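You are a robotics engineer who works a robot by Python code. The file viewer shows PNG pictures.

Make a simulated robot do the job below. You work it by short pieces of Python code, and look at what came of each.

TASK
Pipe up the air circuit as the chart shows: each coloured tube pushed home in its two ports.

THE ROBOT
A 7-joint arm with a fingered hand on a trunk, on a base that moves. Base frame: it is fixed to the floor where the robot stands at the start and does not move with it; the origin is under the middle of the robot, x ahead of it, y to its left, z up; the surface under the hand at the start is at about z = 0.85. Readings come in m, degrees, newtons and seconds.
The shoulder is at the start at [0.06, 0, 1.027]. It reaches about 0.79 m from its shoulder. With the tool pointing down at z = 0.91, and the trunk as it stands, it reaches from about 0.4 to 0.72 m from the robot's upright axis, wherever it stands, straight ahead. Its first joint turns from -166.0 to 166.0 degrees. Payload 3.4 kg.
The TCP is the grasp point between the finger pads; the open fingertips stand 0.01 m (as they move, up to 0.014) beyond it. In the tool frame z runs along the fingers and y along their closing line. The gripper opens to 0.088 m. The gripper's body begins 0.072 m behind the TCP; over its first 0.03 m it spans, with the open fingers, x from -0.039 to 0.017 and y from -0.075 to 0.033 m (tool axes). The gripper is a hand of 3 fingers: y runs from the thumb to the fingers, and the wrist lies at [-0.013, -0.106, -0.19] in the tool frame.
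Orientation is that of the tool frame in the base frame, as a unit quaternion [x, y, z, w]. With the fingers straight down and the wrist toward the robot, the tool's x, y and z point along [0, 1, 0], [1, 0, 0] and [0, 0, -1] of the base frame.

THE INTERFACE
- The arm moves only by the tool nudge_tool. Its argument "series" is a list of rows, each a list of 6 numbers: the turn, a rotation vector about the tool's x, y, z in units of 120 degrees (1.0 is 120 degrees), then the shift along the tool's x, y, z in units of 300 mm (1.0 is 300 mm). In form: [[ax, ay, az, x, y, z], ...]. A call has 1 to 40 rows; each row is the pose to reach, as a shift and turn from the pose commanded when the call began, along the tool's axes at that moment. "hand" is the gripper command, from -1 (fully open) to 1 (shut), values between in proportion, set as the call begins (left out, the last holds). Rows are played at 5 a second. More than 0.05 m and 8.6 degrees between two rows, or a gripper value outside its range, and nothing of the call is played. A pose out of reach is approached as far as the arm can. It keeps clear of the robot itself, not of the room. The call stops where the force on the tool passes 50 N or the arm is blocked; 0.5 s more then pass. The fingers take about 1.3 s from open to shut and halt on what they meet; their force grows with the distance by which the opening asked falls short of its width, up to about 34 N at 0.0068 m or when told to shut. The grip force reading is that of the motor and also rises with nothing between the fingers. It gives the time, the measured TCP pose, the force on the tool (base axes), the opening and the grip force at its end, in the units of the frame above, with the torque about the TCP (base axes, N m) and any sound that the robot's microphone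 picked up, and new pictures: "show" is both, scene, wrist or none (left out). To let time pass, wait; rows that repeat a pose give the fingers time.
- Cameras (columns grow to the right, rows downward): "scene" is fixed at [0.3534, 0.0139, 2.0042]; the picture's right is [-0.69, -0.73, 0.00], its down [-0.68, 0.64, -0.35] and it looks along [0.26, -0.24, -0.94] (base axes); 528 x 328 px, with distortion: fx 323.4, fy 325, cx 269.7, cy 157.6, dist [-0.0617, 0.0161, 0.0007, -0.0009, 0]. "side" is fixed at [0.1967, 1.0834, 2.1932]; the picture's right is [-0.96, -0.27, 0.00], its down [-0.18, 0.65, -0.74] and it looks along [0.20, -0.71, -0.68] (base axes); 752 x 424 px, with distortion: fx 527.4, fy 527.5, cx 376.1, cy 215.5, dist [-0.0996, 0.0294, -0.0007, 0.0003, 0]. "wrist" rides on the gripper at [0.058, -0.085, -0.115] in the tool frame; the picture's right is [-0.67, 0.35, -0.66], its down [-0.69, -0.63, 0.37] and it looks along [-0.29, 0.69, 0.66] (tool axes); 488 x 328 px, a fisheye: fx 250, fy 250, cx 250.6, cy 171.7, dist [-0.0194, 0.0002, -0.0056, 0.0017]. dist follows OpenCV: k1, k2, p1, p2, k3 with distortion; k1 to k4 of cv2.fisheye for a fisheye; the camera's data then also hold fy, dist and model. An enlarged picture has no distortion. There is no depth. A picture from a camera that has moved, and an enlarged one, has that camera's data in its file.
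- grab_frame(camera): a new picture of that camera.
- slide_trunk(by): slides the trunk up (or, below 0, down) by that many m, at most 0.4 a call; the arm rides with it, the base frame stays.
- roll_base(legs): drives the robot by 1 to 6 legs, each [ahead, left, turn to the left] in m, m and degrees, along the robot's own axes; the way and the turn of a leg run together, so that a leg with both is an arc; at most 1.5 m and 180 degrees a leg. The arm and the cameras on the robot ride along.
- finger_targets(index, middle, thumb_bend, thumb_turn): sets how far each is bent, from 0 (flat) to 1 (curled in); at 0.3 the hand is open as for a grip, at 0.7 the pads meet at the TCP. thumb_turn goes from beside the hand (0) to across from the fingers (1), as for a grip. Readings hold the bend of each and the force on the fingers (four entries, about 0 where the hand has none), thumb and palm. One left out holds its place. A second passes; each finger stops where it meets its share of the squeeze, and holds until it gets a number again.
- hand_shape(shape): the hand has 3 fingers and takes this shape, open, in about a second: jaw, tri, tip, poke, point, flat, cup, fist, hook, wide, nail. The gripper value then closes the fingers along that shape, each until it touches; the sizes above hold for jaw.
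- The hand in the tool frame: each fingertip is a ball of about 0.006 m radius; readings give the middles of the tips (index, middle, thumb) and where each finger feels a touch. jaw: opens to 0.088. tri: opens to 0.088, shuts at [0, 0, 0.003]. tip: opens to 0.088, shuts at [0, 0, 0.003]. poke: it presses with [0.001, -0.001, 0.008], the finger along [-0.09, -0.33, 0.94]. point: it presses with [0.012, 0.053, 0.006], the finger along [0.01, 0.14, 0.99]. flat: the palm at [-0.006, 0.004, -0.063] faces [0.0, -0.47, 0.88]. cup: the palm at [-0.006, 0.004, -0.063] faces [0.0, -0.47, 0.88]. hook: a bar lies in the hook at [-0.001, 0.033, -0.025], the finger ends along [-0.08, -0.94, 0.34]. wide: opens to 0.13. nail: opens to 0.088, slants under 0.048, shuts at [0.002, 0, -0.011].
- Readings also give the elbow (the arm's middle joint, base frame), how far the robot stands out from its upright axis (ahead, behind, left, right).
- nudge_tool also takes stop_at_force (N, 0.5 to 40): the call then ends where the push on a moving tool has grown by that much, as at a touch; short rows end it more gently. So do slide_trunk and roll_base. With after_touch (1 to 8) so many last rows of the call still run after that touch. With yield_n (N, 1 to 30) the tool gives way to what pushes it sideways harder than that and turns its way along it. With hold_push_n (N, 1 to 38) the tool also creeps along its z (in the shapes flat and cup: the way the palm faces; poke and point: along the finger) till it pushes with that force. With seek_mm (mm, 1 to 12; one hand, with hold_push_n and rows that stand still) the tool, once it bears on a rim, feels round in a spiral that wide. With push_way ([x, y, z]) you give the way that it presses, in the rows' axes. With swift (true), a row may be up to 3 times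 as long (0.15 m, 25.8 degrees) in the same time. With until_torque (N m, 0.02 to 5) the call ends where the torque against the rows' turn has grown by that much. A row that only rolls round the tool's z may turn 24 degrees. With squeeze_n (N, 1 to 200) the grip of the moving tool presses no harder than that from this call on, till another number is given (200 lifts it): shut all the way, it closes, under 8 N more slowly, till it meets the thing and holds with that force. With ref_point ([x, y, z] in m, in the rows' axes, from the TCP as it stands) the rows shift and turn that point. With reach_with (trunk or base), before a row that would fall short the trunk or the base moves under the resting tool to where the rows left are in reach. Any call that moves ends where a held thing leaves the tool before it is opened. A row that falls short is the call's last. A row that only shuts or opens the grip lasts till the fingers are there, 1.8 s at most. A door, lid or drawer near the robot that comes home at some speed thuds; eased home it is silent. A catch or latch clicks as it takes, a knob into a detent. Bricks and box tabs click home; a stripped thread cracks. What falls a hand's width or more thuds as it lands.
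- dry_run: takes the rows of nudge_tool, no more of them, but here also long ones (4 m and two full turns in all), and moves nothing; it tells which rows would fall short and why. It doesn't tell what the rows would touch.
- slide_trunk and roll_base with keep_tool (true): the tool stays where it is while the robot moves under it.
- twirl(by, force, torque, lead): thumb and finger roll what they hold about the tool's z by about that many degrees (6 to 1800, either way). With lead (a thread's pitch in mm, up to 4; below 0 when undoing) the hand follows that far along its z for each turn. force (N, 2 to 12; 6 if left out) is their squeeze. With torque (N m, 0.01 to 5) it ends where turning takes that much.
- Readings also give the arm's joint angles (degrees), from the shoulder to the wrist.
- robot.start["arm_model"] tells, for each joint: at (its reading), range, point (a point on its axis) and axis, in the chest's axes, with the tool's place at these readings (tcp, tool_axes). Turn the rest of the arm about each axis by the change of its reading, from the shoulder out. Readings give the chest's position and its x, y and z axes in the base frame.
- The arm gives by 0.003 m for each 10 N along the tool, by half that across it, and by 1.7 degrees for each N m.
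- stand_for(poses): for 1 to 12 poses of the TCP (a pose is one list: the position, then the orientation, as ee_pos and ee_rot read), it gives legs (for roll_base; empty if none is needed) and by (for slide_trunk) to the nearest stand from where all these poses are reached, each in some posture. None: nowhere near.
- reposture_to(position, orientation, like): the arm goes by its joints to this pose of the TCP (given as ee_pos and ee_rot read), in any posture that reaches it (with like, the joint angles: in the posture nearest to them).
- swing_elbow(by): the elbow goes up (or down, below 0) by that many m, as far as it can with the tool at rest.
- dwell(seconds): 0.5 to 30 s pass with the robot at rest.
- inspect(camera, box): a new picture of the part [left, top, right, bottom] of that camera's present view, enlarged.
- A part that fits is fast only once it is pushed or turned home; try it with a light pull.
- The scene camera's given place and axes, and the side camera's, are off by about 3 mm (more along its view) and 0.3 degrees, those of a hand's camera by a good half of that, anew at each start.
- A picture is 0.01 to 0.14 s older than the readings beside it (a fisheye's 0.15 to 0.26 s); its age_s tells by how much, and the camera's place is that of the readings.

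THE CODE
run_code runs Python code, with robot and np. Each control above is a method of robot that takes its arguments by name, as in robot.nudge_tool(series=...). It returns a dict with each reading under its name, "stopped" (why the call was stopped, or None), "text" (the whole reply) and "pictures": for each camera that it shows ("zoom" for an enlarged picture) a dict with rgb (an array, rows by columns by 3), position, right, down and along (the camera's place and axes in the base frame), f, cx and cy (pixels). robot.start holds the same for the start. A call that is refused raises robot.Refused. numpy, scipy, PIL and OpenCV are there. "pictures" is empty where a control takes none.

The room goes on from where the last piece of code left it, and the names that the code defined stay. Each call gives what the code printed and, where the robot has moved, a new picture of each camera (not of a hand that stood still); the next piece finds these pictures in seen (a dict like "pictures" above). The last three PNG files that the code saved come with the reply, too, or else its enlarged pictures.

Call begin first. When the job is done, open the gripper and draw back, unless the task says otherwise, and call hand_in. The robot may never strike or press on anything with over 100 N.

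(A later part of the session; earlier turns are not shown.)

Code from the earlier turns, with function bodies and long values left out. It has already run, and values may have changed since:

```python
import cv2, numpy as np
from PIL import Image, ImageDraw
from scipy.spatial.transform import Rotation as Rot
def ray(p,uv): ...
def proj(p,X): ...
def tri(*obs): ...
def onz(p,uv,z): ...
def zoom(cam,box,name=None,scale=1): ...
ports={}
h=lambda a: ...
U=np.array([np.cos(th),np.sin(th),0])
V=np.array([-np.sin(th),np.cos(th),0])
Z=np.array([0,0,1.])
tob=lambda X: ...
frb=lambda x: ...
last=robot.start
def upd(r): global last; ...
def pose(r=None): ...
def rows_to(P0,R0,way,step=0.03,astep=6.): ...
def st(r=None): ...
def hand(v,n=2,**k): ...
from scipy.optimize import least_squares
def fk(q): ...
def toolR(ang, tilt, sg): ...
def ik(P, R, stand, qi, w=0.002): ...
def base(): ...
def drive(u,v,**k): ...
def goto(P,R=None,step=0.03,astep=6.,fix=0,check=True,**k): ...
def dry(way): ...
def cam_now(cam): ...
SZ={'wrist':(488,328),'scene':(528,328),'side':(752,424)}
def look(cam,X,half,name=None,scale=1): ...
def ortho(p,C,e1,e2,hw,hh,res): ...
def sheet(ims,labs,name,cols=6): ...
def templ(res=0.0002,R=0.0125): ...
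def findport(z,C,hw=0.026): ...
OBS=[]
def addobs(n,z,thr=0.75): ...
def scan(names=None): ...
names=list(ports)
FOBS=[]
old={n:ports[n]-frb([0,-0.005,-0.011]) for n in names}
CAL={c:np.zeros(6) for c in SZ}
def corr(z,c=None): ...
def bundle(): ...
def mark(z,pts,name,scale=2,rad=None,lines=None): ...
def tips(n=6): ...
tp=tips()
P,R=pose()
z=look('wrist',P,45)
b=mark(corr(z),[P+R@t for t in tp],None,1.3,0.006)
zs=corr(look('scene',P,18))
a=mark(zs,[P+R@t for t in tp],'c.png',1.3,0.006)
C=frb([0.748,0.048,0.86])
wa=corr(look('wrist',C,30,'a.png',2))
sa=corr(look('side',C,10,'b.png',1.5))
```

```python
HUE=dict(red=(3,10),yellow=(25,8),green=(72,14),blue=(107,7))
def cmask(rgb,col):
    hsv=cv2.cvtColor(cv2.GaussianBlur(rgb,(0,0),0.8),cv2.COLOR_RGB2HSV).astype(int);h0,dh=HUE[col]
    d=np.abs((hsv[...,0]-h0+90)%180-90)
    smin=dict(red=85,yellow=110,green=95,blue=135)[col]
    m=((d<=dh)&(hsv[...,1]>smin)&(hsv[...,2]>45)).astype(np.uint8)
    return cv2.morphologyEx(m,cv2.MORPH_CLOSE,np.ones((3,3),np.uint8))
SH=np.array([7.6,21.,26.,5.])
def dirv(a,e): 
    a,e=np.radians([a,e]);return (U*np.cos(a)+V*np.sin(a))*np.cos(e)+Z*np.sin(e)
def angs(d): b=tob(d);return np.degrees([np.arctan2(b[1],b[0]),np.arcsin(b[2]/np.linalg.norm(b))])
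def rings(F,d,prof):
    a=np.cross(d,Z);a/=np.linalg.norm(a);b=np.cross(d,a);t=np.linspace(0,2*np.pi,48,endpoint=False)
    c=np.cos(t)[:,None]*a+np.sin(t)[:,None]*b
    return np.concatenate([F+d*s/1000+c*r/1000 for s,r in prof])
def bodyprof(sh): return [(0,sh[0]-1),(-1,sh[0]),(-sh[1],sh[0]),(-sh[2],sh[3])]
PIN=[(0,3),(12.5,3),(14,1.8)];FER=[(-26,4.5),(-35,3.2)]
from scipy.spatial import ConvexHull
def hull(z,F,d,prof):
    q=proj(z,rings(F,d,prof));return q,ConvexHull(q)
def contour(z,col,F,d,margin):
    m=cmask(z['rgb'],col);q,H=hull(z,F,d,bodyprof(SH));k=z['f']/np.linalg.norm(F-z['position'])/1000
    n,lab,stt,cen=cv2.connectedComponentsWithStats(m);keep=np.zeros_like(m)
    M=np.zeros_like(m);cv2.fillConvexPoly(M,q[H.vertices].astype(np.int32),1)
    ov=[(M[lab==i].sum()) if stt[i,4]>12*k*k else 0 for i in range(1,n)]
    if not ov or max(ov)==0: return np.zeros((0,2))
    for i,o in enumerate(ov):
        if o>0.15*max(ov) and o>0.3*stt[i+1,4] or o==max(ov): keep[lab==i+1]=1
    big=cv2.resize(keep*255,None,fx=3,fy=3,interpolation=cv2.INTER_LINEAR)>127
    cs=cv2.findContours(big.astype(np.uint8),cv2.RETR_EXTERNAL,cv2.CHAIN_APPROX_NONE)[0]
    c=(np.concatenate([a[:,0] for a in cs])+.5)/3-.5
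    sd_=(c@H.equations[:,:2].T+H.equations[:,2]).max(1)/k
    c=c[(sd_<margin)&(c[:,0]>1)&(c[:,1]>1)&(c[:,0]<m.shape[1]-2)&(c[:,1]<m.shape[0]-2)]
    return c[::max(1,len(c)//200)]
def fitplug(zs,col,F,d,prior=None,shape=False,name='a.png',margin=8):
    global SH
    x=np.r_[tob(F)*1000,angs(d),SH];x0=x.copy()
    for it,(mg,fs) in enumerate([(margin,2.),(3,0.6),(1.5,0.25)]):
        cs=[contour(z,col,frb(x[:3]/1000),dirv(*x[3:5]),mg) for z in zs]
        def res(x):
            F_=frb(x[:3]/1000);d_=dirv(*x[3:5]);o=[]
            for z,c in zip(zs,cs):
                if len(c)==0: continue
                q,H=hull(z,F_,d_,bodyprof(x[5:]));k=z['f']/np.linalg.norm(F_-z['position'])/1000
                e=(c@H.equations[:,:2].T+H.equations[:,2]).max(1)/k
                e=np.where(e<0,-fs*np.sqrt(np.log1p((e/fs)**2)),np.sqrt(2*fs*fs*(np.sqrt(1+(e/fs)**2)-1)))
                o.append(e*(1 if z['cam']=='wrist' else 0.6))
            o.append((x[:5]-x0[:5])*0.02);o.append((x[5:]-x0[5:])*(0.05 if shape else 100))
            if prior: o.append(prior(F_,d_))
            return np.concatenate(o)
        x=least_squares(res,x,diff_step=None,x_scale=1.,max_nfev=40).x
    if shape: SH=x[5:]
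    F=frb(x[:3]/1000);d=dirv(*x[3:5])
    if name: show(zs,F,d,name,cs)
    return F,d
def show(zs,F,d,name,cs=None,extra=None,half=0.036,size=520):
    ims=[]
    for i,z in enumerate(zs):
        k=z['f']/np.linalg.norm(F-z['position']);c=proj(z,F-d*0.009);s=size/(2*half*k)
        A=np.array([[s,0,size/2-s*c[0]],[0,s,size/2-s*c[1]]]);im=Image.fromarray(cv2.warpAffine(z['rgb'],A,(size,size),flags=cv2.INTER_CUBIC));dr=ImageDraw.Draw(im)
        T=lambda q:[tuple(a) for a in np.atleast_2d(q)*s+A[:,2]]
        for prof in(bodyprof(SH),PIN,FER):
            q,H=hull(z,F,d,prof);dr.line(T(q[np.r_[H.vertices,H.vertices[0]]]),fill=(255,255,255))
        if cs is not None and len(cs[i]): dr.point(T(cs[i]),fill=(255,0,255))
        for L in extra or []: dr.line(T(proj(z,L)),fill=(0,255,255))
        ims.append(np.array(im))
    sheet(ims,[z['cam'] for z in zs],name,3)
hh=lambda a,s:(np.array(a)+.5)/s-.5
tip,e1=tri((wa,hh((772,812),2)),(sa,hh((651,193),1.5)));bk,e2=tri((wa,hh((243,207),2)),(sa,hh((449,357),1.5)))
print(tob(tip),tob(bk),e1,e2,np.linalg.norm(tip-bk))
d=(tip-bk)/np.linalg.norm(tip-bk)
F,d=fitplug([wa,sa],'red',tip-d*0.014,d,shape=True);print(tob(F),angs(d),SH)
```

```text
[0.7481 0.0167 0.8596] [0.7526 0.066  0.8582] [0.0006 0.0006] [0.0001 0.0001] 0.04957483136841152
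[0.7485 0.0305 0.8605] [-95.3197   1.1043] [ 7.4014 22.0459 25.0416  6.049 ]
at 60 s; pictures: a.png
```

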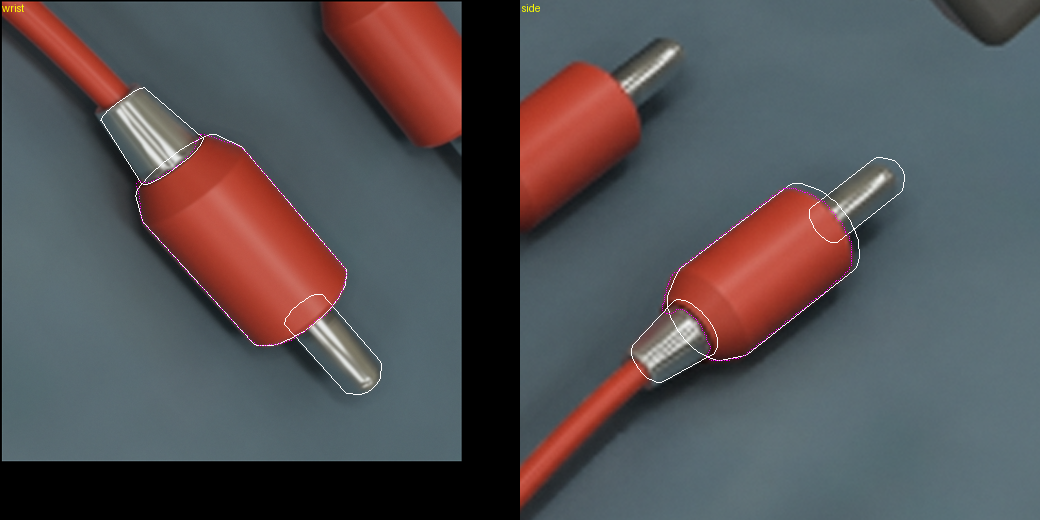

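```python
SH=np.array([7.4,21.5,25.2,5.5]);FER=[(-25.2,4.5),(-35.5,3.2)]
ZP=0.860
DT=np.array([-0.0025,0,0.003])   # middle of the three tips in the tool frame
def grasp_pose(F,d,tilt=15,sg=-1,back=0.0135):
    a=angs(d)[0];R=toolR(a,tilt,sg);C=F-dirv(a,0)*back
    return C-R@DT,R
hand(0.38,3)
Pg,Rg=grasp_pose(F,d)
goto(Pg+Z*0.03,Rg,fix=1);upd(robot.dwell(seconds=0.5));st();print(last['joint angles'],last['fingertips'])
flat=lambda F_,d_:np.array([(F_[2]-ZP)*1000*10,angs(d_)[1]*10])
wa=corr(look('wrist',F-d*0.01,40))
F,d=fitplug([wa],'red',F,d,prior=flat);print(tob(F),angs(d))
```

```text
t 62.9 uvz [0.7509 0.0467 0.8921] F(uvz) [ 0.3 -0.3  1.2] w 0.0277 gf 0.1 stop None
[-31.8, 53.3, 3.9, 64.7, -49.5, 50.2, 63.1] [[0.0069, 0.0199, 0.0031], [-0.0072, 0.0194, 0.0042], [-0.0004, -0.0199, 0.0029]]
[0.7489 0.0315 0.86  ] [-94.4011  -0.0002]
at 63 s; pictures: scene, wrist, side, a.png
```

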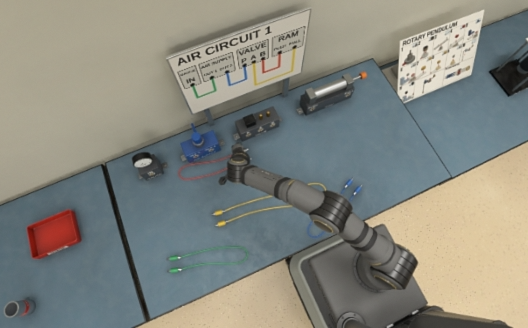

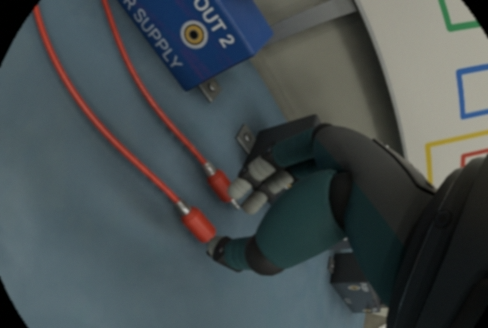

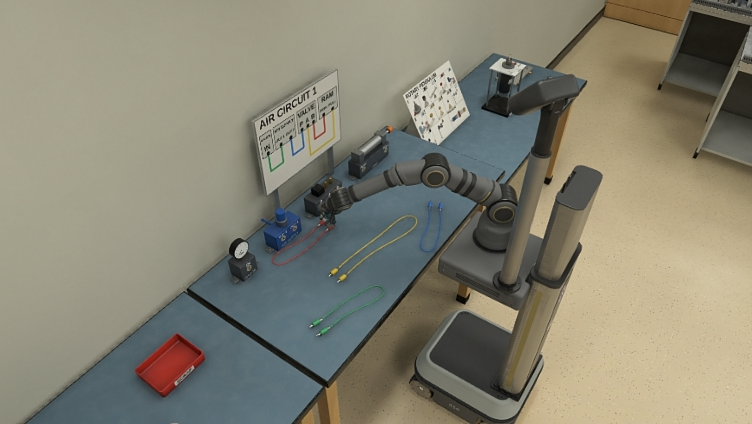

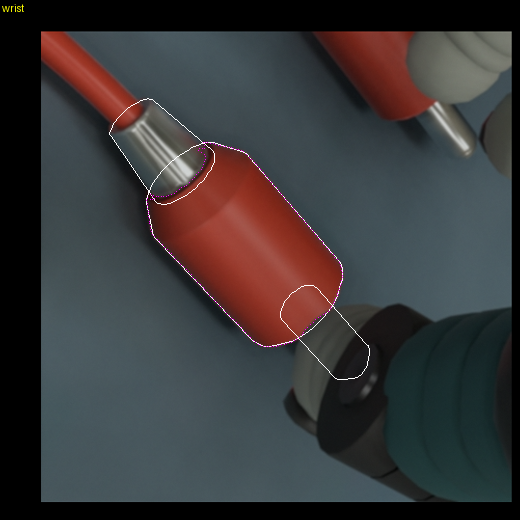

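```python
Pg,Rg=grasp_pose(F,d)
goto(Pg+Z*0.007,Rg,step=0.01,fix=1,stop_at_force=6);st()
r=goto(Pg-Z*0.005,Rg,step=0.001,stop_at_force=2.5,check=False);st();print(r['text'])
P,R=pose();print('vs plan (tool)',R.T@(P-Pg))
wa=corr(look('wrist',F-d*0.01,45));sa=corr(look('side',F-d*0.01,12))
show([wa,sa],F,d,'a.png')
```

```text
t 64.8 uvz [0.7502 0.0464 0.8693] F(uvz) [0.2 0.1 0.4] w 0.0277 gf 0.0 stop None
t 67.2 uvz [0.7511 0.0493 0.8618] F(uvz) [ 0.4 -0.3  2.2] w 0.0261 gf 0.0 stop stopped in row 10: the force on the tool changed by as much as was asked; the commanded pose now lies on the row's line, as far along as the tool got
time: 67.2
ee_pos: [0.7249, -0.2029, 0.8618]
ee_rot: [0.831, 0.541, -0.107, 0.072]
contact_force: [0.3, -0.4, 2.2]
moment: [-0.05, -0.08, -0.02]
grip_width: 0.0261
grip_force: 0.0
shape: tri
bend: [0.57, 0.57, 0.57, 1.0]
finger forces: [2.3, 0.0, 0.0, 0.1, 0.0, 0.0]
fingertips: [[0.0077, 0.0203, 0.0044], [-0.0072, 0.0194, 0.0042], [0.0004, -0.02, 0.0034]]
touch: [[0.0111, 0.0205, 0.0104], -, -]
joint angles: [-32.7, 56.5, 2.5, 65.0, -50.9, 46.7, 65.7]
elbow: [0.3697, -0.2029, 1.1795]
joints allow a turn about the tool's z of: [30.0, -90.0]
trunk travel left (down, up): [-0.54, 0.05]
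robot x, y, heading: [0.0837, -0.245, -19.3]
stands out: [0.643, 0.274, 0.365, 0.267]
chest position: [0.0836, -0.2394, 1.0669]
chest axes: [[0.944, -0.3299, 0.0002], [0.3299, 0.944, -0.001], [0.0002, 0.001, 1.0]]
stopped in row 10: the force on the tool changed by as much as was asked; the commanded pose now lies on the row's line, as far along as the tool got
vs plan (tool) [0.0013 0.0009 0.0001]
at 67 s; pictures: scene, wrist, side, a.png
```

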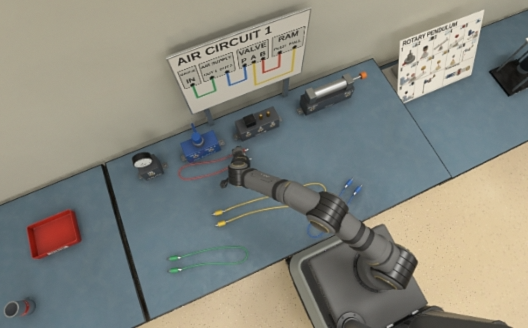

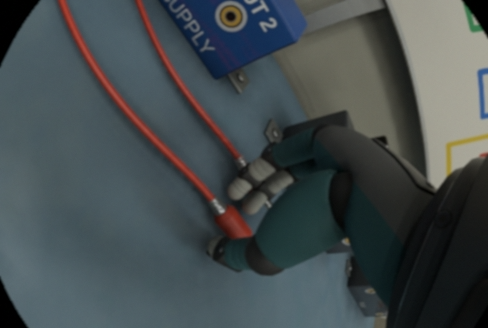

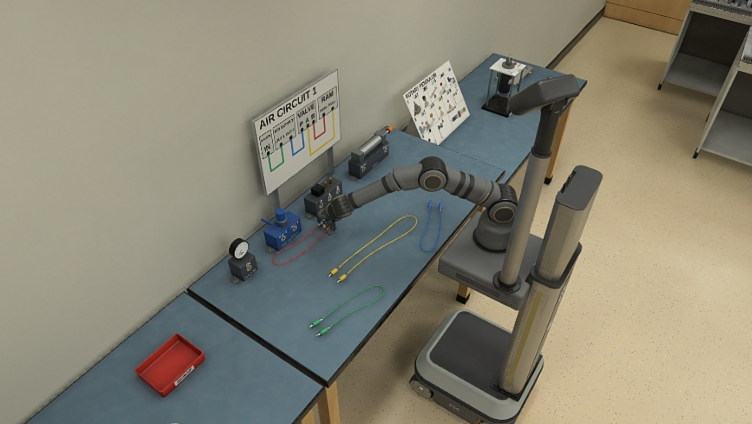

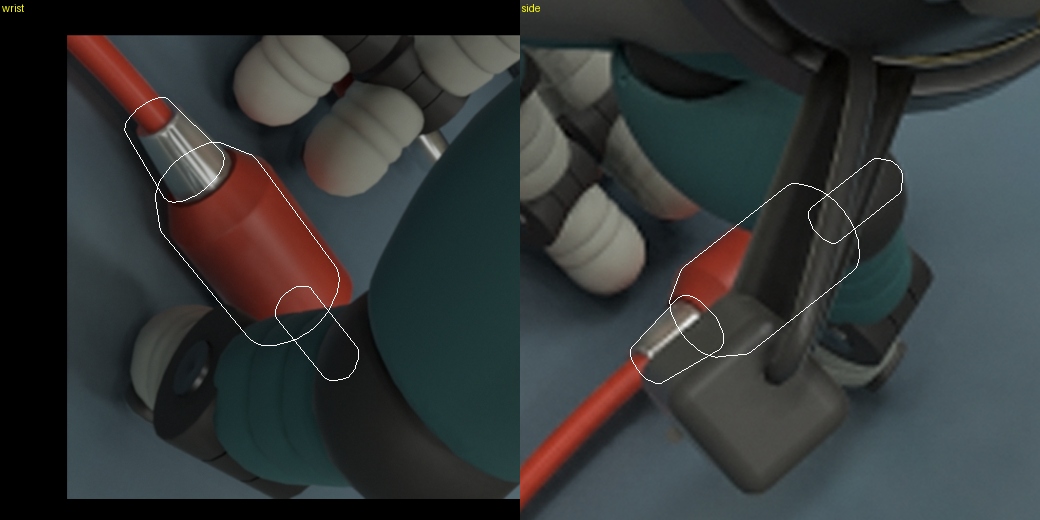

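```python
def intool(F,d):
    P,R=pose();return R.T@(F-P),R.T@d
def move(dP,**k):
    P,R=pose();k.setdefault('step',0.01);return goto(P+dP,R,**k)
for i in range(2):
    wa=corr(look('wrist',F-d*0.01,45))
    F,d=fitplug([wa],'red',F,d,prior=flat);Pg,Rg=grasp_pose(F,d);P,R=pose()
    print(tob(F),angs(d),'err tool',R.T@(Pg-P),'uvz',tob(Pg-P))
    if i==0:
        e=Pg-P;e[2]=0.001;move(e);upd(robot.dwell(seconds=0.5));st()
```

```text
[0.75   0.0291 0.86  ] [-93.5477  -0.0002] err tool [-0.0035  0.0002  0.0004] uvz [-0.0001 -0.0035  0.0005]
t 68.5 uvz [0.7495 0.0448 0.8627] F(uvz) [-0.1  0.1  0.4] w 0.0278 gf 0.1 stop None
[0.7491 0.0306 0.86  ] [-93.2481  -0.0007] err tool [ 0.0025  0.0003 -0.0002] uvz [ 0.0005  0.0025 -0.0005]
at 69 s; pictures: scene, wrist, side, a.png
```

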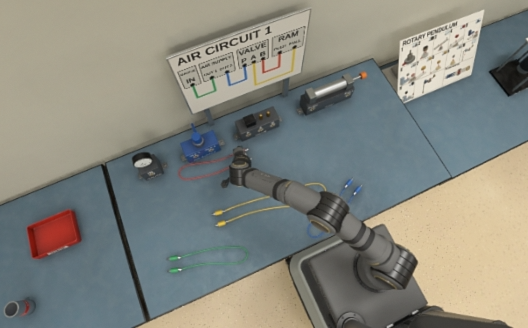

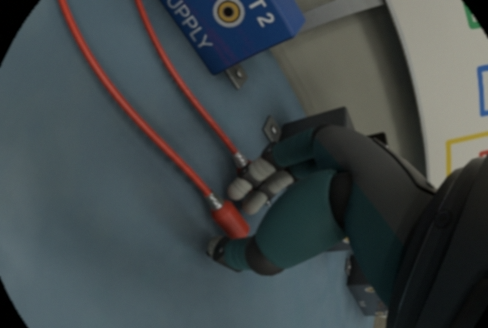

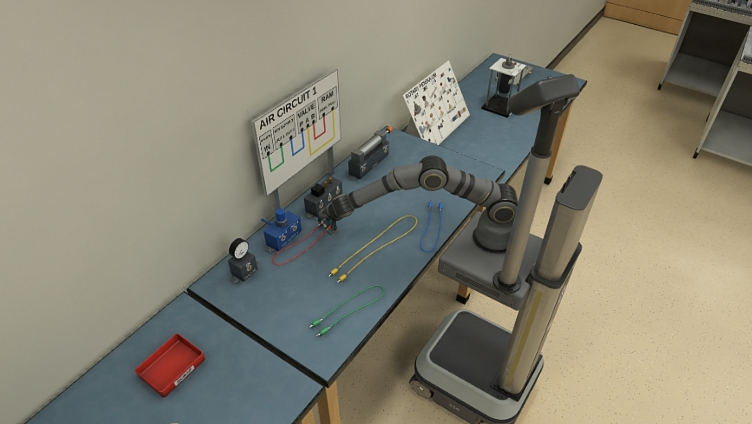

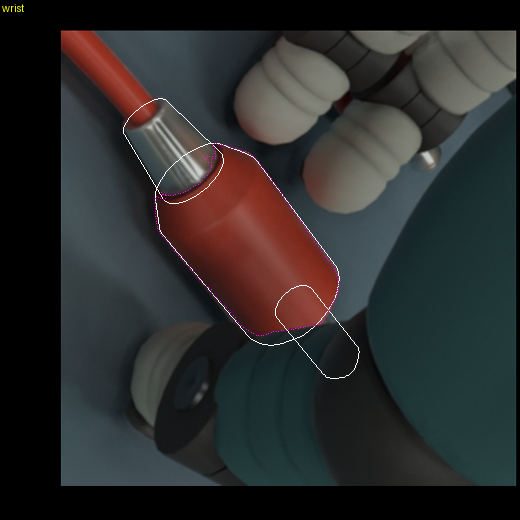

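```python
def refine(col,name='a.png'):
    global F,d
    wa=corr(look('wrist',F-d*0.01,45))
    F,d=fitplug([wa],col,F,d,prior=flat,name=name);Pg,Rg=grasp_pose(F,d,TILT,SG);P,R=pose()
    print('plug',tob(F),angs(d).round(1),'err tool',R.T@(Pg-P),'uvz',tob(Pg-P),'rot',np.degrees(Rot.from_matrix(Rg@R.T).as_rotvec()).round(1))
    return Pg,Rg
TILT,SG=15,-1
e=Pg-pose()[0];e[2]=0;move(e);upd(robot.dwell(seconds=0.5));st()
Pg,Rg=refine('red')
```

```text
t 69.6 uvz [0.7502 0.0471 0.862 ] F(uvz) [-0.1 -0.4 -0.2] w 0.0278 gf 0.0 stop None
plug [0.749 0.03  0.86 ] [-93.7  -0. ] err tool [-0.0005 -0.0001 -0.0001] uvz [-0.0002 -0.0005  0.0003] rot [-0.   0.2  0.8]
at 70 s; pictures: scene, wrist, side, a.png
```

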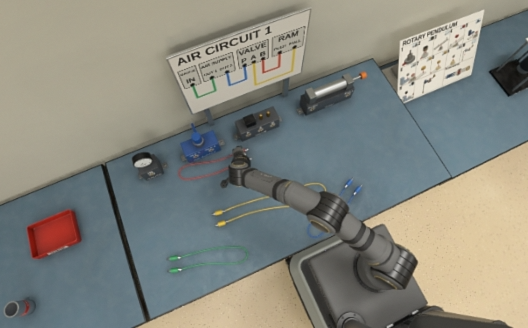

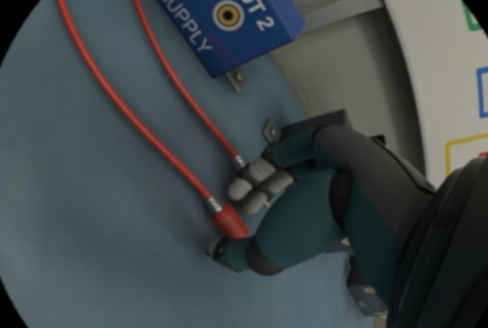

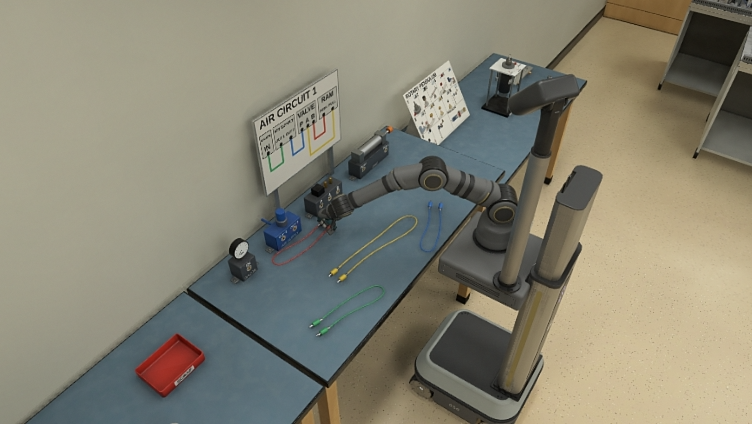

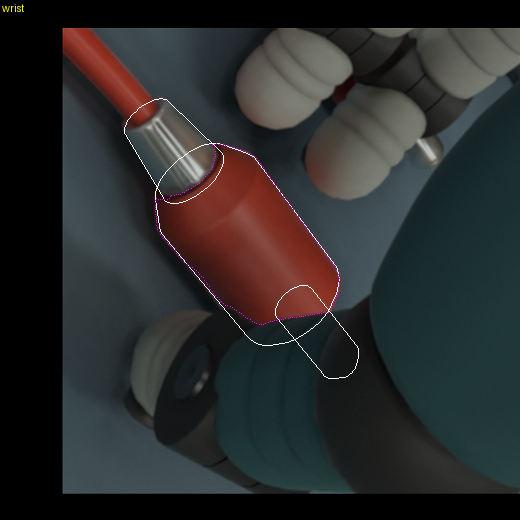

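```python
def fing(r=None):
    r=r or last
    print('w',r['grip_width'],'gf',r['grip_force'],'ff',r['finger forces'],'tips',r['fingertips'],'touch',r.get('touch'))
r=hand(1,5,squeeze_n=6);st();fing()
r=hand(1,4,squeeze_n=20);st();fing()
move(Z*0.02,step=0.005);upd(robot.dwell(seconds=0.5));st();fing()
F=F+Z*0.02
wa=corr(look('wrist',F-d*0.01,45));sa=corr(look('side',F-d*0.01,12))
show([wa,sa],F,d,'a.png')
```

```text
t 71.6 uvz [0.7501 0.047  0.8622] F(uvz) [-0.3 -0.4  1. ] w 0.0086 gf 5.7 stop None
w 0.0086 gf 5.7 ff [3.3, 3.3, 0.0, 0.0, 6.8, 0.0] tips [[0.0077, 0.0086, 0.0032], [-0.0077, 0.0078, 0.0033], [0.0001, -0.0136, 0.0031]] touch [[0.0077, 0.0051, 0.0041], [-0.0074, 0.0042, 0.0051], [-0.0005, -0.009, 0.0042]]
t 72.5 uvz [0.7504 0.0467 0.8643] F(uvz) [-0.4  0.7  2.6] w 0.0052 gf 20.5 stop None
w 0.0052 gf 20.5 ff [9.3, 8.3, 0.1, 0.0, 17.7, 0.0] tips [[0.0085, 0.0096, 0.0038], [-0.0073, 0.0064, 0.0031], [-0.0015, -0.0115, 0.001]] touch [[0.0067, 0.0065, 0.0047], [-0.0068, 0.0063, 0.0065], [-0.0001, -0.0082, 0.0036]]
t 74.4 uvz [0.7504 0.0495 0.8837] F(uvz) [-0.4  0.5 -0.2] w 0.0035 gf 0.1 stop None
w 0.0035 gf 0.1 ff [0.0, 0.0, 0.1, 0.0, 0.1, 0.0] tips [[0.0096, 0.0032, 0.0023], [-0.0075, -0.0012, -0.0008], [0.0015, 0.0006, -0.0012]] touch None
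at 74 s; pictures: scene, wrist, side, a.png
```

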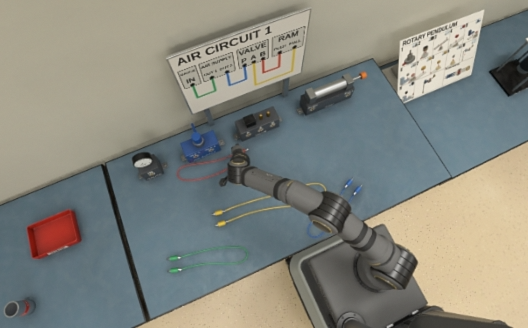

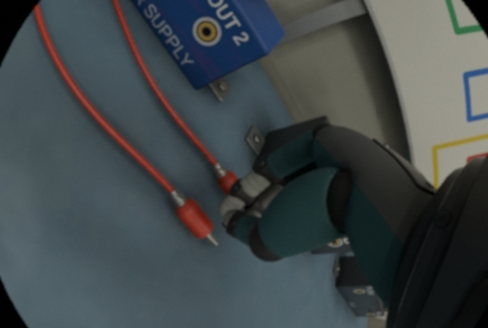

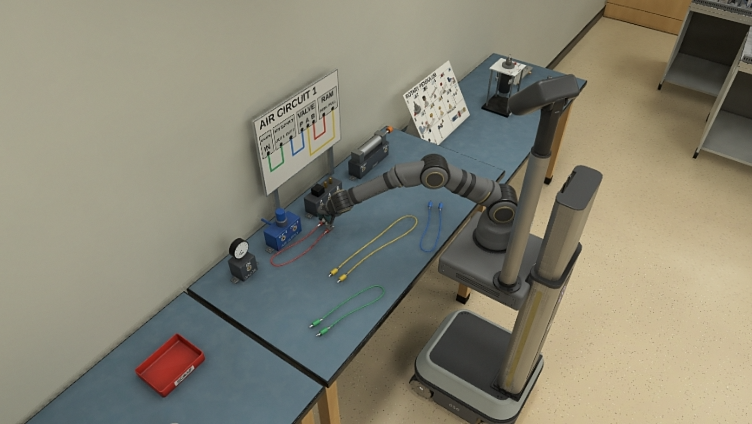

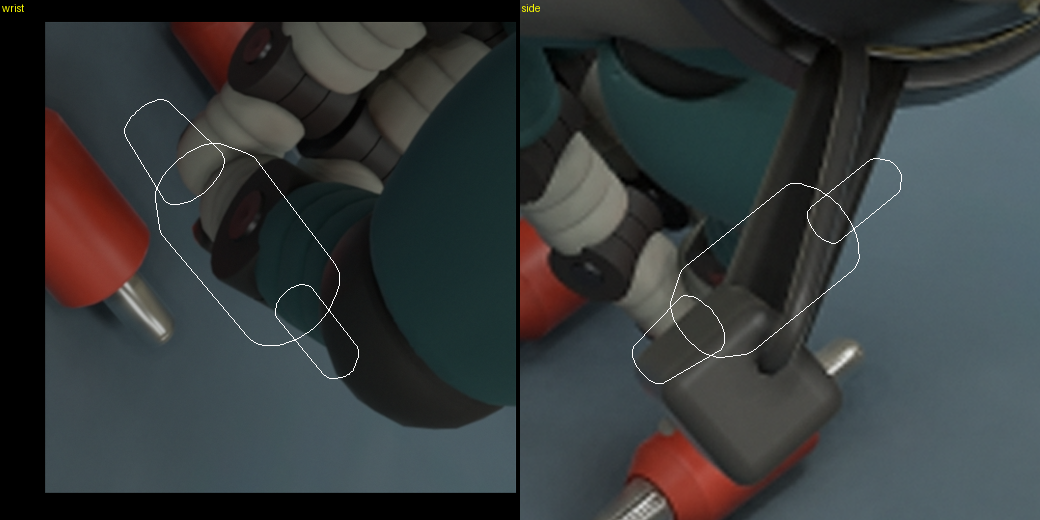

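```python
hand(0.36,4)
F[2]=ZP;TILT=6
Pg,Rg=grasp_pose(F,d,TILT,SG)
goto(Pg+Z*0.03,Rg,step=0.01);upd(robot.dwell(seconds=0.5))
Pg,Rg=refine('red','b.png')
goto(Pg+Z*0.004,Rg,step=0.008,stop_at_force=5);upd(robot.dwell(seconds=0.5));st()
Pg,Rg=refine('red')
```

```text
plug [0.7438 0.0443 0.86  ] [-95.4  -0. ] err tool [ 0.0181 -0.0067  0.0289] uvz [-0.0057  0.0154 -0.0306] rot [-0.1 -0.1 -1.8]
t 79.8 uvz [0.7444 0.0593 0.8643] F(uvz) [1.1 0.6 0.6] w 0.0274 gf 0.0 stop None
plug [0.7449 0.0448 0.86  ] [-94.9   0. ] err tool [0.0021 0.0017 0.0014] uvz [ 0.0019  0.0017 -0.0016] rot [0.1 0.1 0.6]
at 80 s; pictures: scene, wrist, side, b.png, a.png
```

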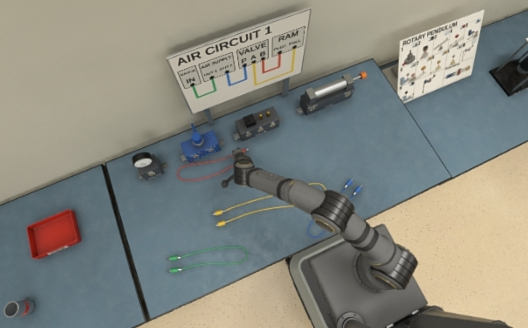

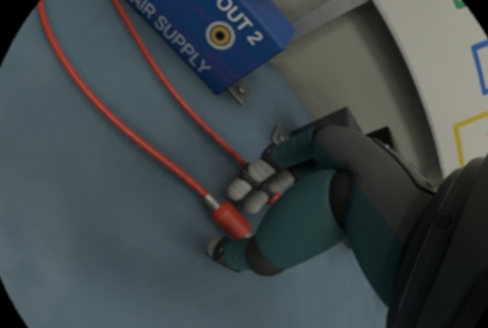

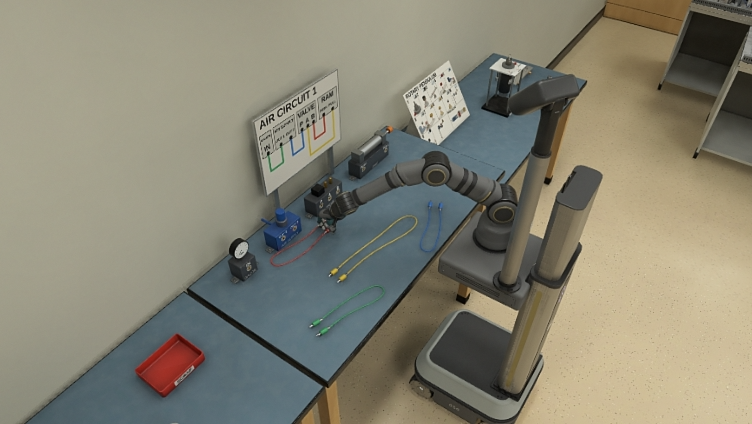

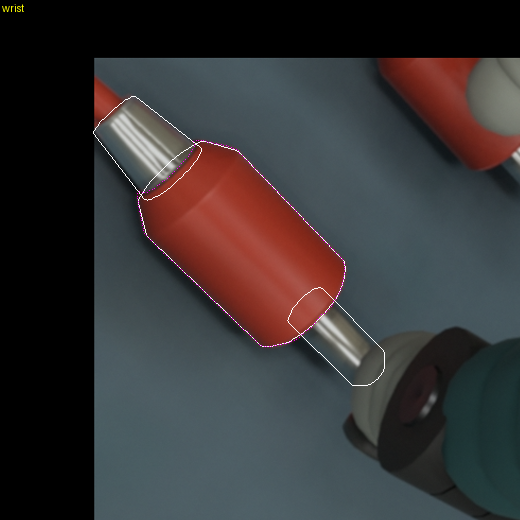

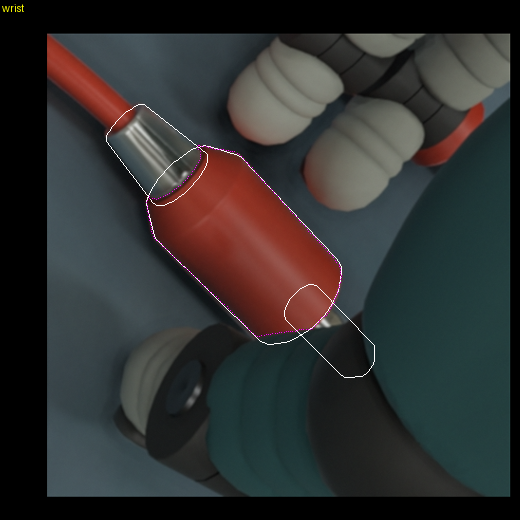

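```python
e=Pg-pose()[0];e[2]=0;move(e*0.8);upd(robot.dwell(seconds=0.5))
Pg,Rg=refine('red','b.png')
r=hand(0.5,8,hold_push_n=4);st();fing()
r=hand(1,8,hold_push_n=4,squeeze_n=5);st();fing()
wa=corr(look('wrist',F-d*0.01,45));sa=corr(look('side',F-d*0.01,12))
show([wa,sa],F,d,'a.png')
```

```text
plug [0.7442 0.0462 0.86  ] [-95.3   0. ] err tool [ 0.0013 -0.0001  0.0027] uvz [-0.      0.001  -0.0028] rot [0.1 0.1 0.2]
t 83.3 uvz [0.7449 0.0602 0.8601] F(uvz) [-2.   0.   4.7] w 0.0223 gf 0.1 stop None
w 0.0223 gf 0.1 ff [5.3, 0.0, 0.0, 0.1, 0.0, 0.0] tips [[0.0074, 0.0181, 0.0034], [-0.0073, 0.017, 0.0033], [0.0005, -0.0181, 0.002]] touch [[0.0109, 0.0175, 0.0099], None, None]
t 85.5 uvz [0.7452 0.059  0.8607] F(uvz) [0.7 1.6 4.2] w 0.0107 gf 4.9 stop None
w 0.0107 gf 4.9 ff [6.1, 2.8, 0.1, 0.1, 5.5, 0.0] tips [[0.0065, 0.0091, 0.0036], [-0.0069, 0.009, 0.0036], [0.0002, -0.0143, 0.0015]] touch [[0.0098, 0.0064, 0.0068], [-0.0072, 0.0045, 0.0035], [-0.0006, -0.0103, 0.0027]]
at 86 s; pictures: scene, wrist, side, b.png, a.png
```

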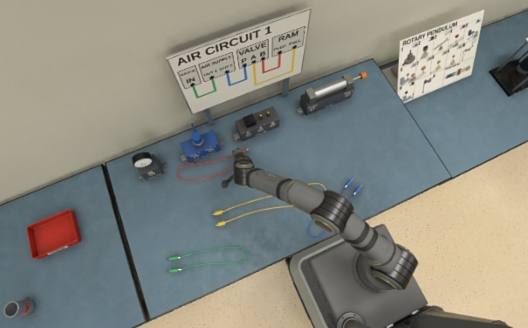

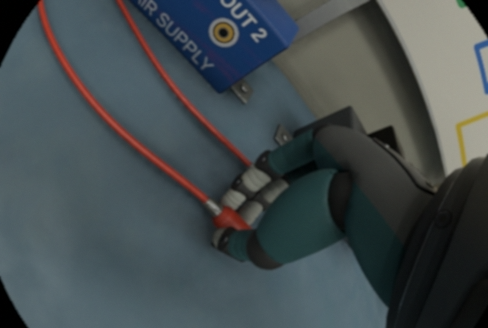

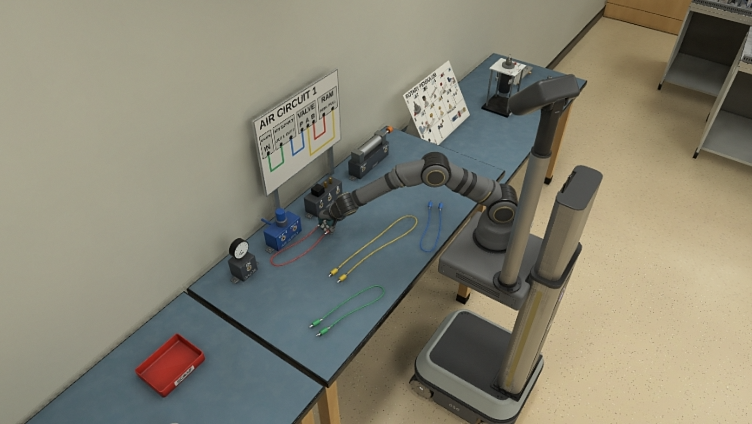

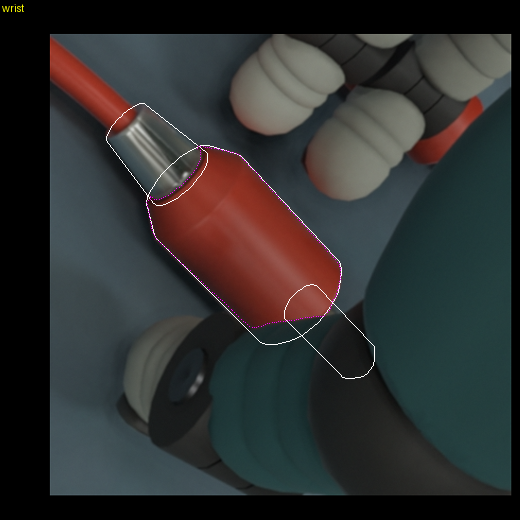

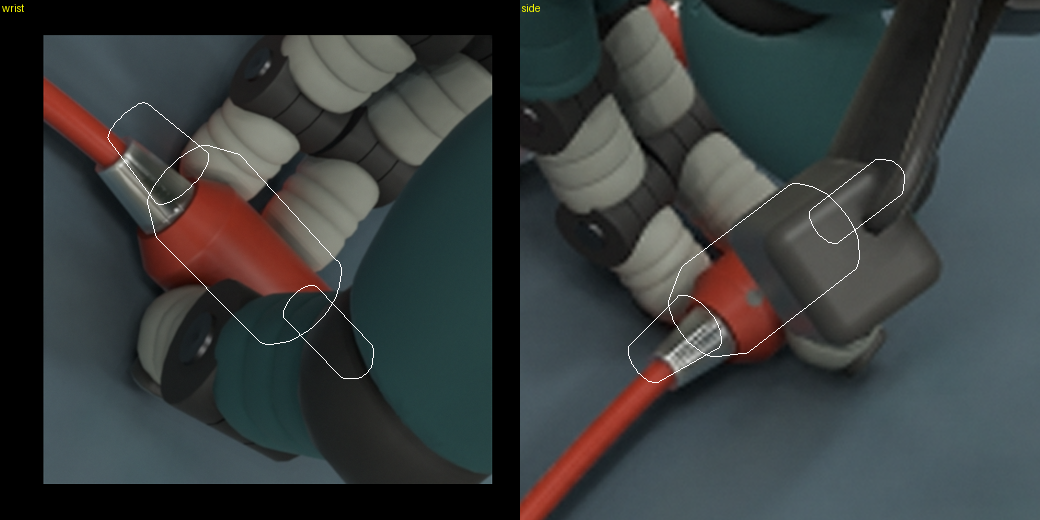

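```python
move(Z*0.004,step=0.002);st();fing()
move(Z*0.008,step=0.004);upd(robot.dwell(seconds=0.5));st();fing()
def held(col,name='a.png',cams=('wrist','side'),guess=None):
    P,R=pose();tp=np.array(last['fingertips']);yc=((tp[0,1]+tp[1,1])/2+tp[2,1])/2
    if guess is None:
        t=np.radians(TILT);dt=np.array([SG*np.cos(t),0,np.sin(t)]);Ft=DT+[0,yc,0]+dt*0.0135
    else: Ft,dt=guess
    F0=P+R@Ft;d0=R@dt
    zs=[corr(look(c,F0-d0*0.01,dict(wrist=45,side=12,scene=12)[c])) for c in cams]
    pr=lambda F_,d_:np.r_[(R.T@(F_-d_*0.0135-P)-(Ft-dt*0.0135))*1000*[0,0.5,0.5],(R.T@d_-dt)*57*0.15]
    F1,d1=fitplug(zs,col,F0,d0,prior=pr,name=None)
    ex=[]
    for t in tp:
        c=P+R@(t+DT*[1,1,0]);ex+=[np.array([c-R[:,i]*0.002,c+R[:,i]*0.002]) for i in range(3)]
    show(zs,F1,d1,name,None,ex)
    print('held: F',tob(F1),'ang',angs(d1).round(1),'tool',*intool(F1,d1))
    return F1,d1
F,d=held('red')
```

```text
t 86.3 uvz [0.7448 0.0607 0.8623] F(uvz) [ 0.3 -0.3 -0.2] w 0.0107 gf 5.1 stop None
w 0.0107 gf 5.1 ff [2.7, 2.7, 0.0, 0.0, 5.3, 0.1] tips [[0.0065, 0.0091, 0.0036], [-0.0069, 0.009, 0.0036], [0.0002, -0.0143, 0.0015]] touch [[0.007, 0.0048, 0.0032], [-0.0069, 0.0051, 0.0036], [0.0, -0.0101, 0.0022]]
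t 87.7 uvz [0.7444 0.0612 0.8695] F(uvz) [ 0.1  0.8 -0.2] w 0.0106 gf 4.7 stop None
w 0.0106 gf 4.7 ff [2.8, 2.7, 0.0, 0.0, 5.4, 0.0] tips [[0.0065, 0.0091, 0.0036], [-0.0069, 0.009, 0.0036], [0.0002, -0.0143, 0.0015]] touch [[0.0073, 0.0051, 0.0025], [-0.0066, 0.0044, 0.0034], [-0.0001, -0.0094, 0.0017]]
held: F [0.7395 0.0464 0.8681] ang [-98.7  -1. ] tool [-0.015  -0.0035  0.003 ] [-0.9908 -0.0542  0.1241]
at 88 s; pictures: scene, wrist, side, a.png
```

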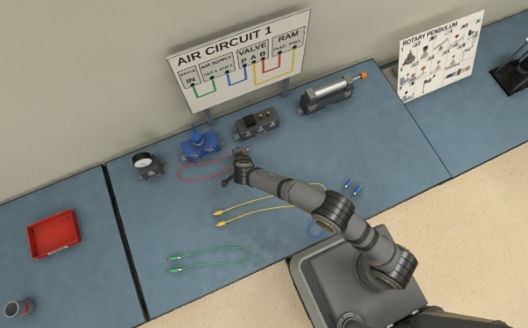

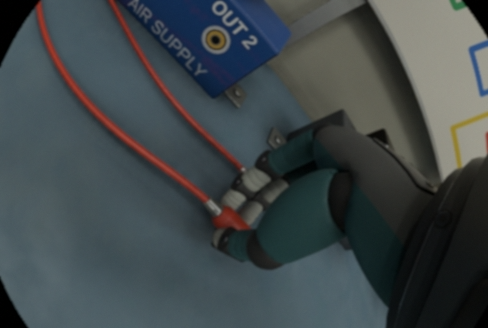

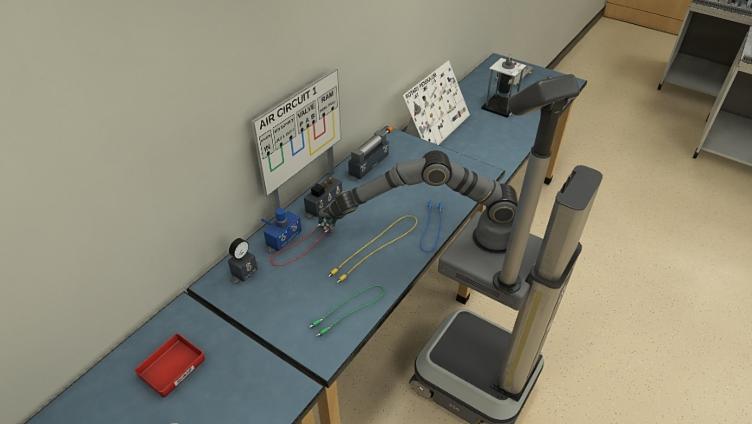

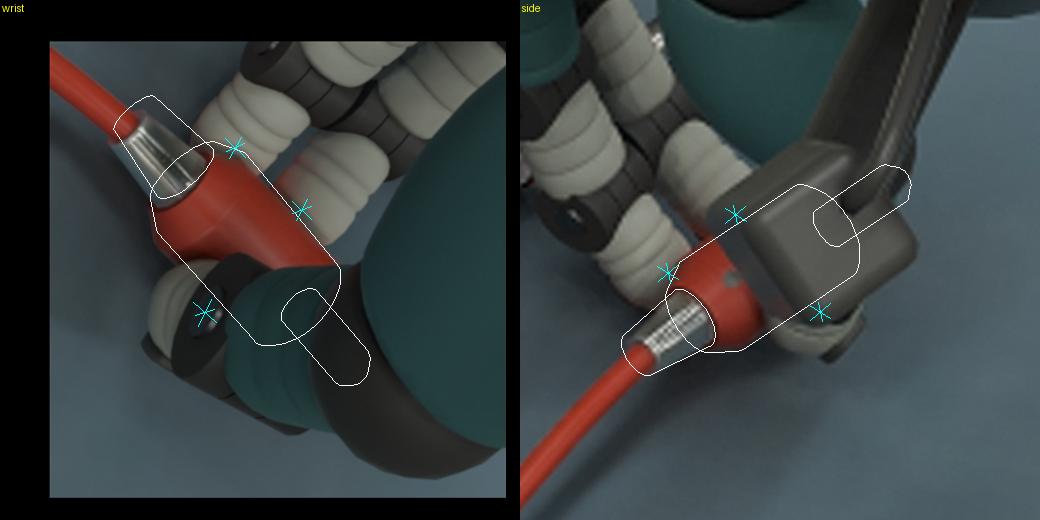

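```python
for s in (8,11,14):
    r=hand(1,4,squeeze_n=s);fing()
upd(robot.dwell(seconds=2));fing()
P,R=pose()
wa=corr(look('wrist',P,45,'a.png',1.5))
```

```text
w 0.0085 gf 8.1 ff [4.1, 3.7, 0.1, 0.0, 8.0, 0.0] tips [[0.0082, 0.009, 0.0037], [-0.0082, 0.008, 0.0025], [0.0002, -0.0143, 0.0015]] touch [[0.0071, 0.0056, 0.0041], [-0.008, 0.0044, 0.0036], [-0.0002, -0.0102, 0.0032]]
w 0.0079 gf 11.0 ff [5.1, 5.4, 0.0, 0.1, 10.7, 0.0] tips [[0.0084, 0.0075, 0.0045], [-0.0064, 0.0088, 0.0039], [-0.0001, -0.0137, 0.0023]] touch [[0.008, 0.005, 0.0033], [-0.0067, 0.0048, 0.0047], [0.0003, -0.0109, 0.0033]]
w 0.0074 gf 14.3 ff [6.1, 7.2, 0.0, 0.0, 13.5, 0.0] tips [[0.0073, 0.0088, 0.0039], [-0.0075, 0.0085, 0.0027], [-0.0001, -0.0137, 0.0023]] touch [[0.0075, 0.0058, 0.0034], [-0.0068, 0.0052, 0.0036], [-0.0003, -0.0087, 0.003]]
w 0.0074 gf 13.7 ff [6.1, 7.3, 0.0, 0.1, 13.5, 0.1] tips [[0.0073, 0.0088, 0.0039], [-0.0075, 0.0085, 0.0027], [-0.0001, -0.0137, 0.0023]] touch [[0.007, 0.0047, 0.0039], [-0.0076, 0.005, 0.0037], [0.0003, -0.0088, 0.0033]]
at 92 s; pictures: scene, wrist, side, a.png
```

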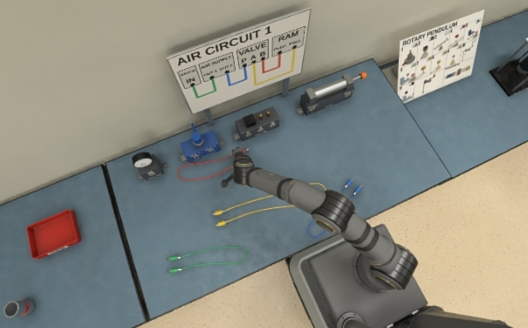

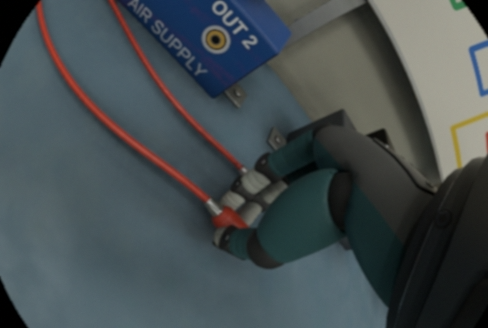

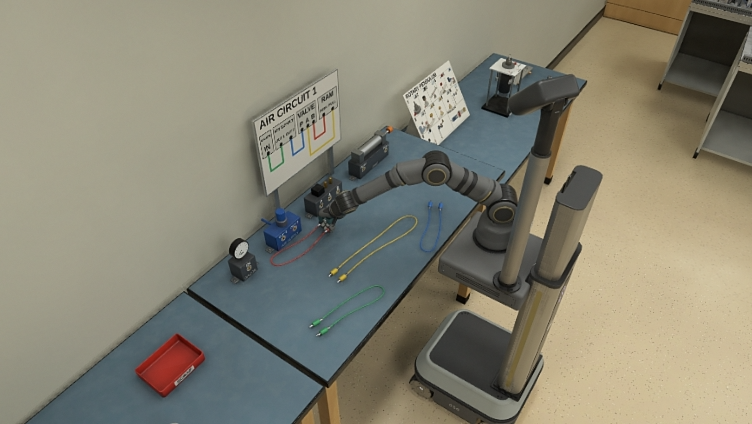

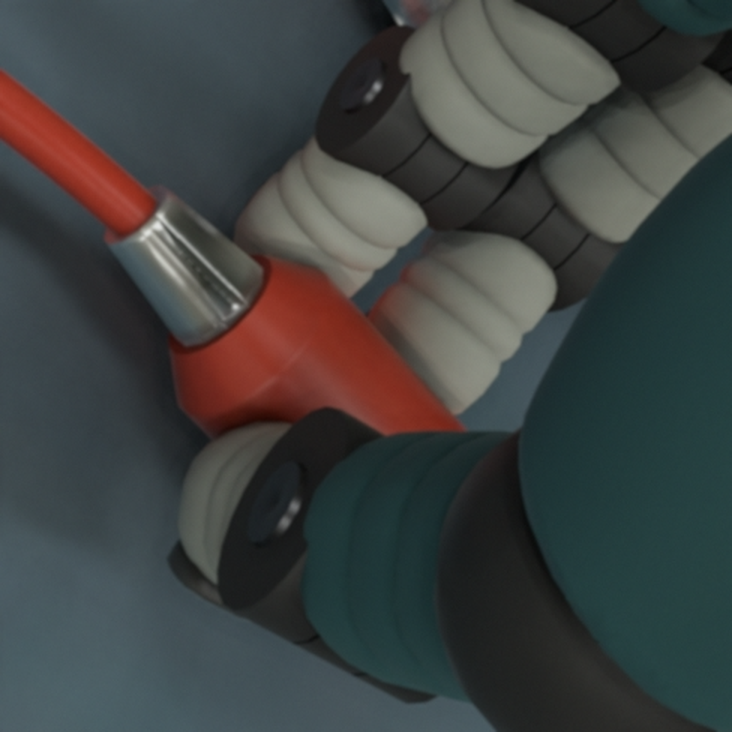

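```python
move(Z*0.04,step=0.008)
goto(frb([0.69,-0.05,0.925]),toolR(-70,TILT,SG),step=0.012,astep=4);st();fing()
r=upd(robot.slide_trunk(by=0.05,keep_tool=True));st();print(r['chest position'],r['trunk travel left (down, up)'])
z1=corr(look('side',frb([0.3,-0.02,0.93]),45,'a.png',1.4))
```

```text
t 96.6 uvz [ 0.6905 -0.051   0.9259] F(uvz) [-0.5 -0.5 -0.6] w 0.0074 gf 13.8 stop None
w 0.0074 gf 13.8 ff [6.0, 8.1, 0.0, 0.2, 14.3, 0.1] tips [[0.0073, 0.0088, 0.0039], [-0.0058, 0.0078, 0.0037], [-0.0001, -0.0137, 0.0023]] touch [[0.0079, 0.0045, 0.0042], [-0.0063, 0.0049, 0.004], [0.0005, -0.0101, 0.004]]
t 98.1 uvz [ 0.6912 -0.0521  0.9264] F(uvz) [-0.2  0.2  0.5] w 0.0074 gf 13.4 stop None
[0.0836, -0.2413, 1.1164] [-0.59, 0.0]
at 98 s; pictures: scene, wrist, side, a.png
```

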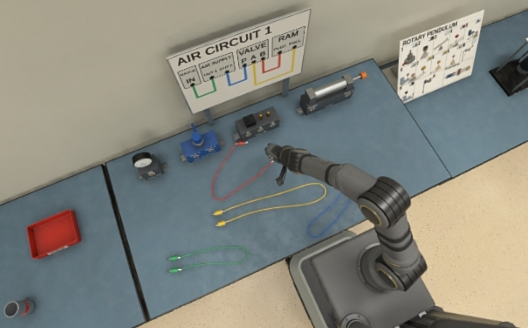

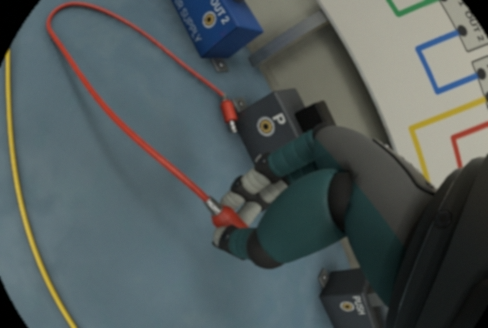

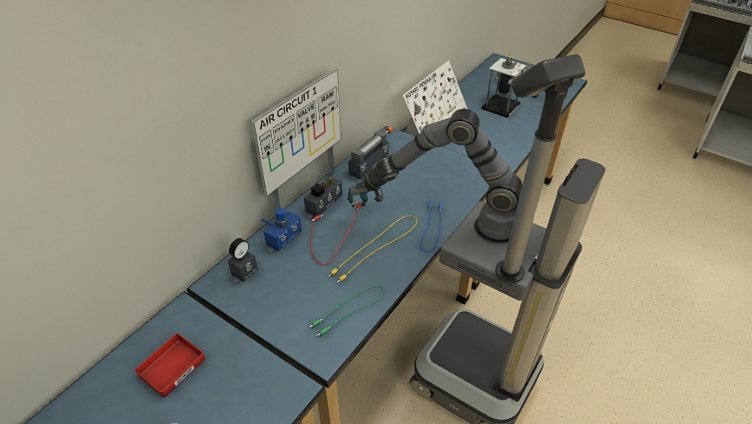

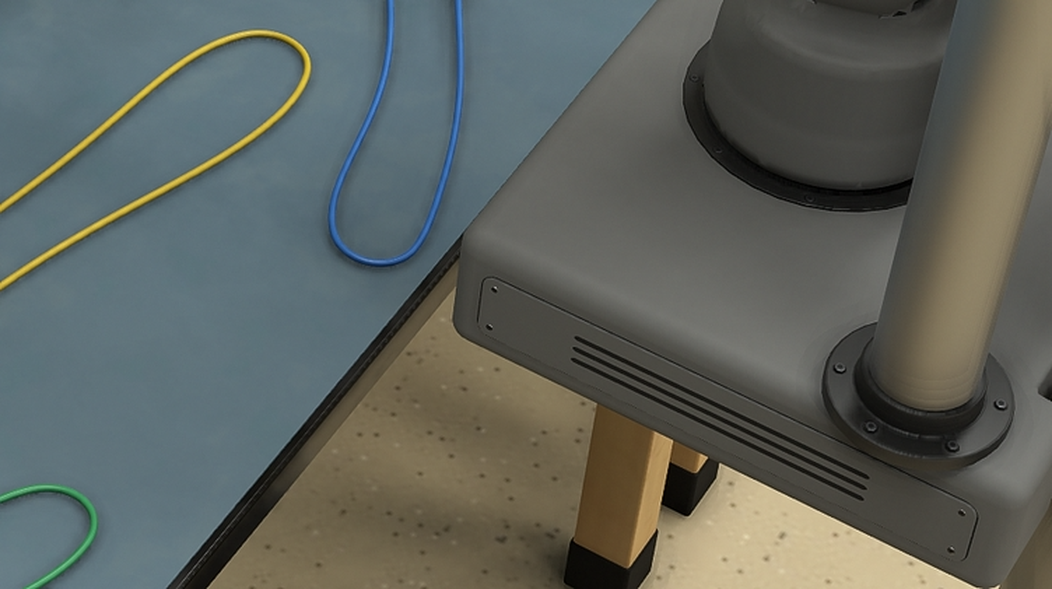

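```python
def onplane(p,uv,n,c):
    o,dd=ray(p,uv);return o+dd*(c-o@n)/(dd@n)
for vv in(-0.02,-0.013,-0.005):
    print(vv,[tob(onplane(z1,hh(a,1.4),V,vv)) for a in[(470,343),(478,250),(975,585)]])
print('leg',[tob(onz(z1,hh(a,1.4),0)) for a in[(564,582),(652,566)]])
z2=corr(look('scene',frb([0.33,-0.1,0.96]),50,'b.png',1.5))
```

```text
-0.02 [array([ 0.3211, -0.02  ,  0.8766]), array([ 0.3233, -0.02  ,  0.9448]), array([ 0.0418, -0.02  ,  0.8799])]
-0.013 [array([ 0.318 , -0.013 ,  0.8849]), array([ 0.3202, -0.013 ,  0.9527]), array([ 0.0405, -0.013 ,  0.8881])]
-0.005 [array([ 0.3144, -0.005 ,  0.8944]), array([ 0.3166, -0.005 ,  0.9617]), array([ 0.0389, -0.005 ,  0.8976])]
leg [array([ 0.4611, -0.5748,  0.    ]), array([ 0.4104, -0.6302,  0.    ])]
at 98 s; pictures: b.png
```

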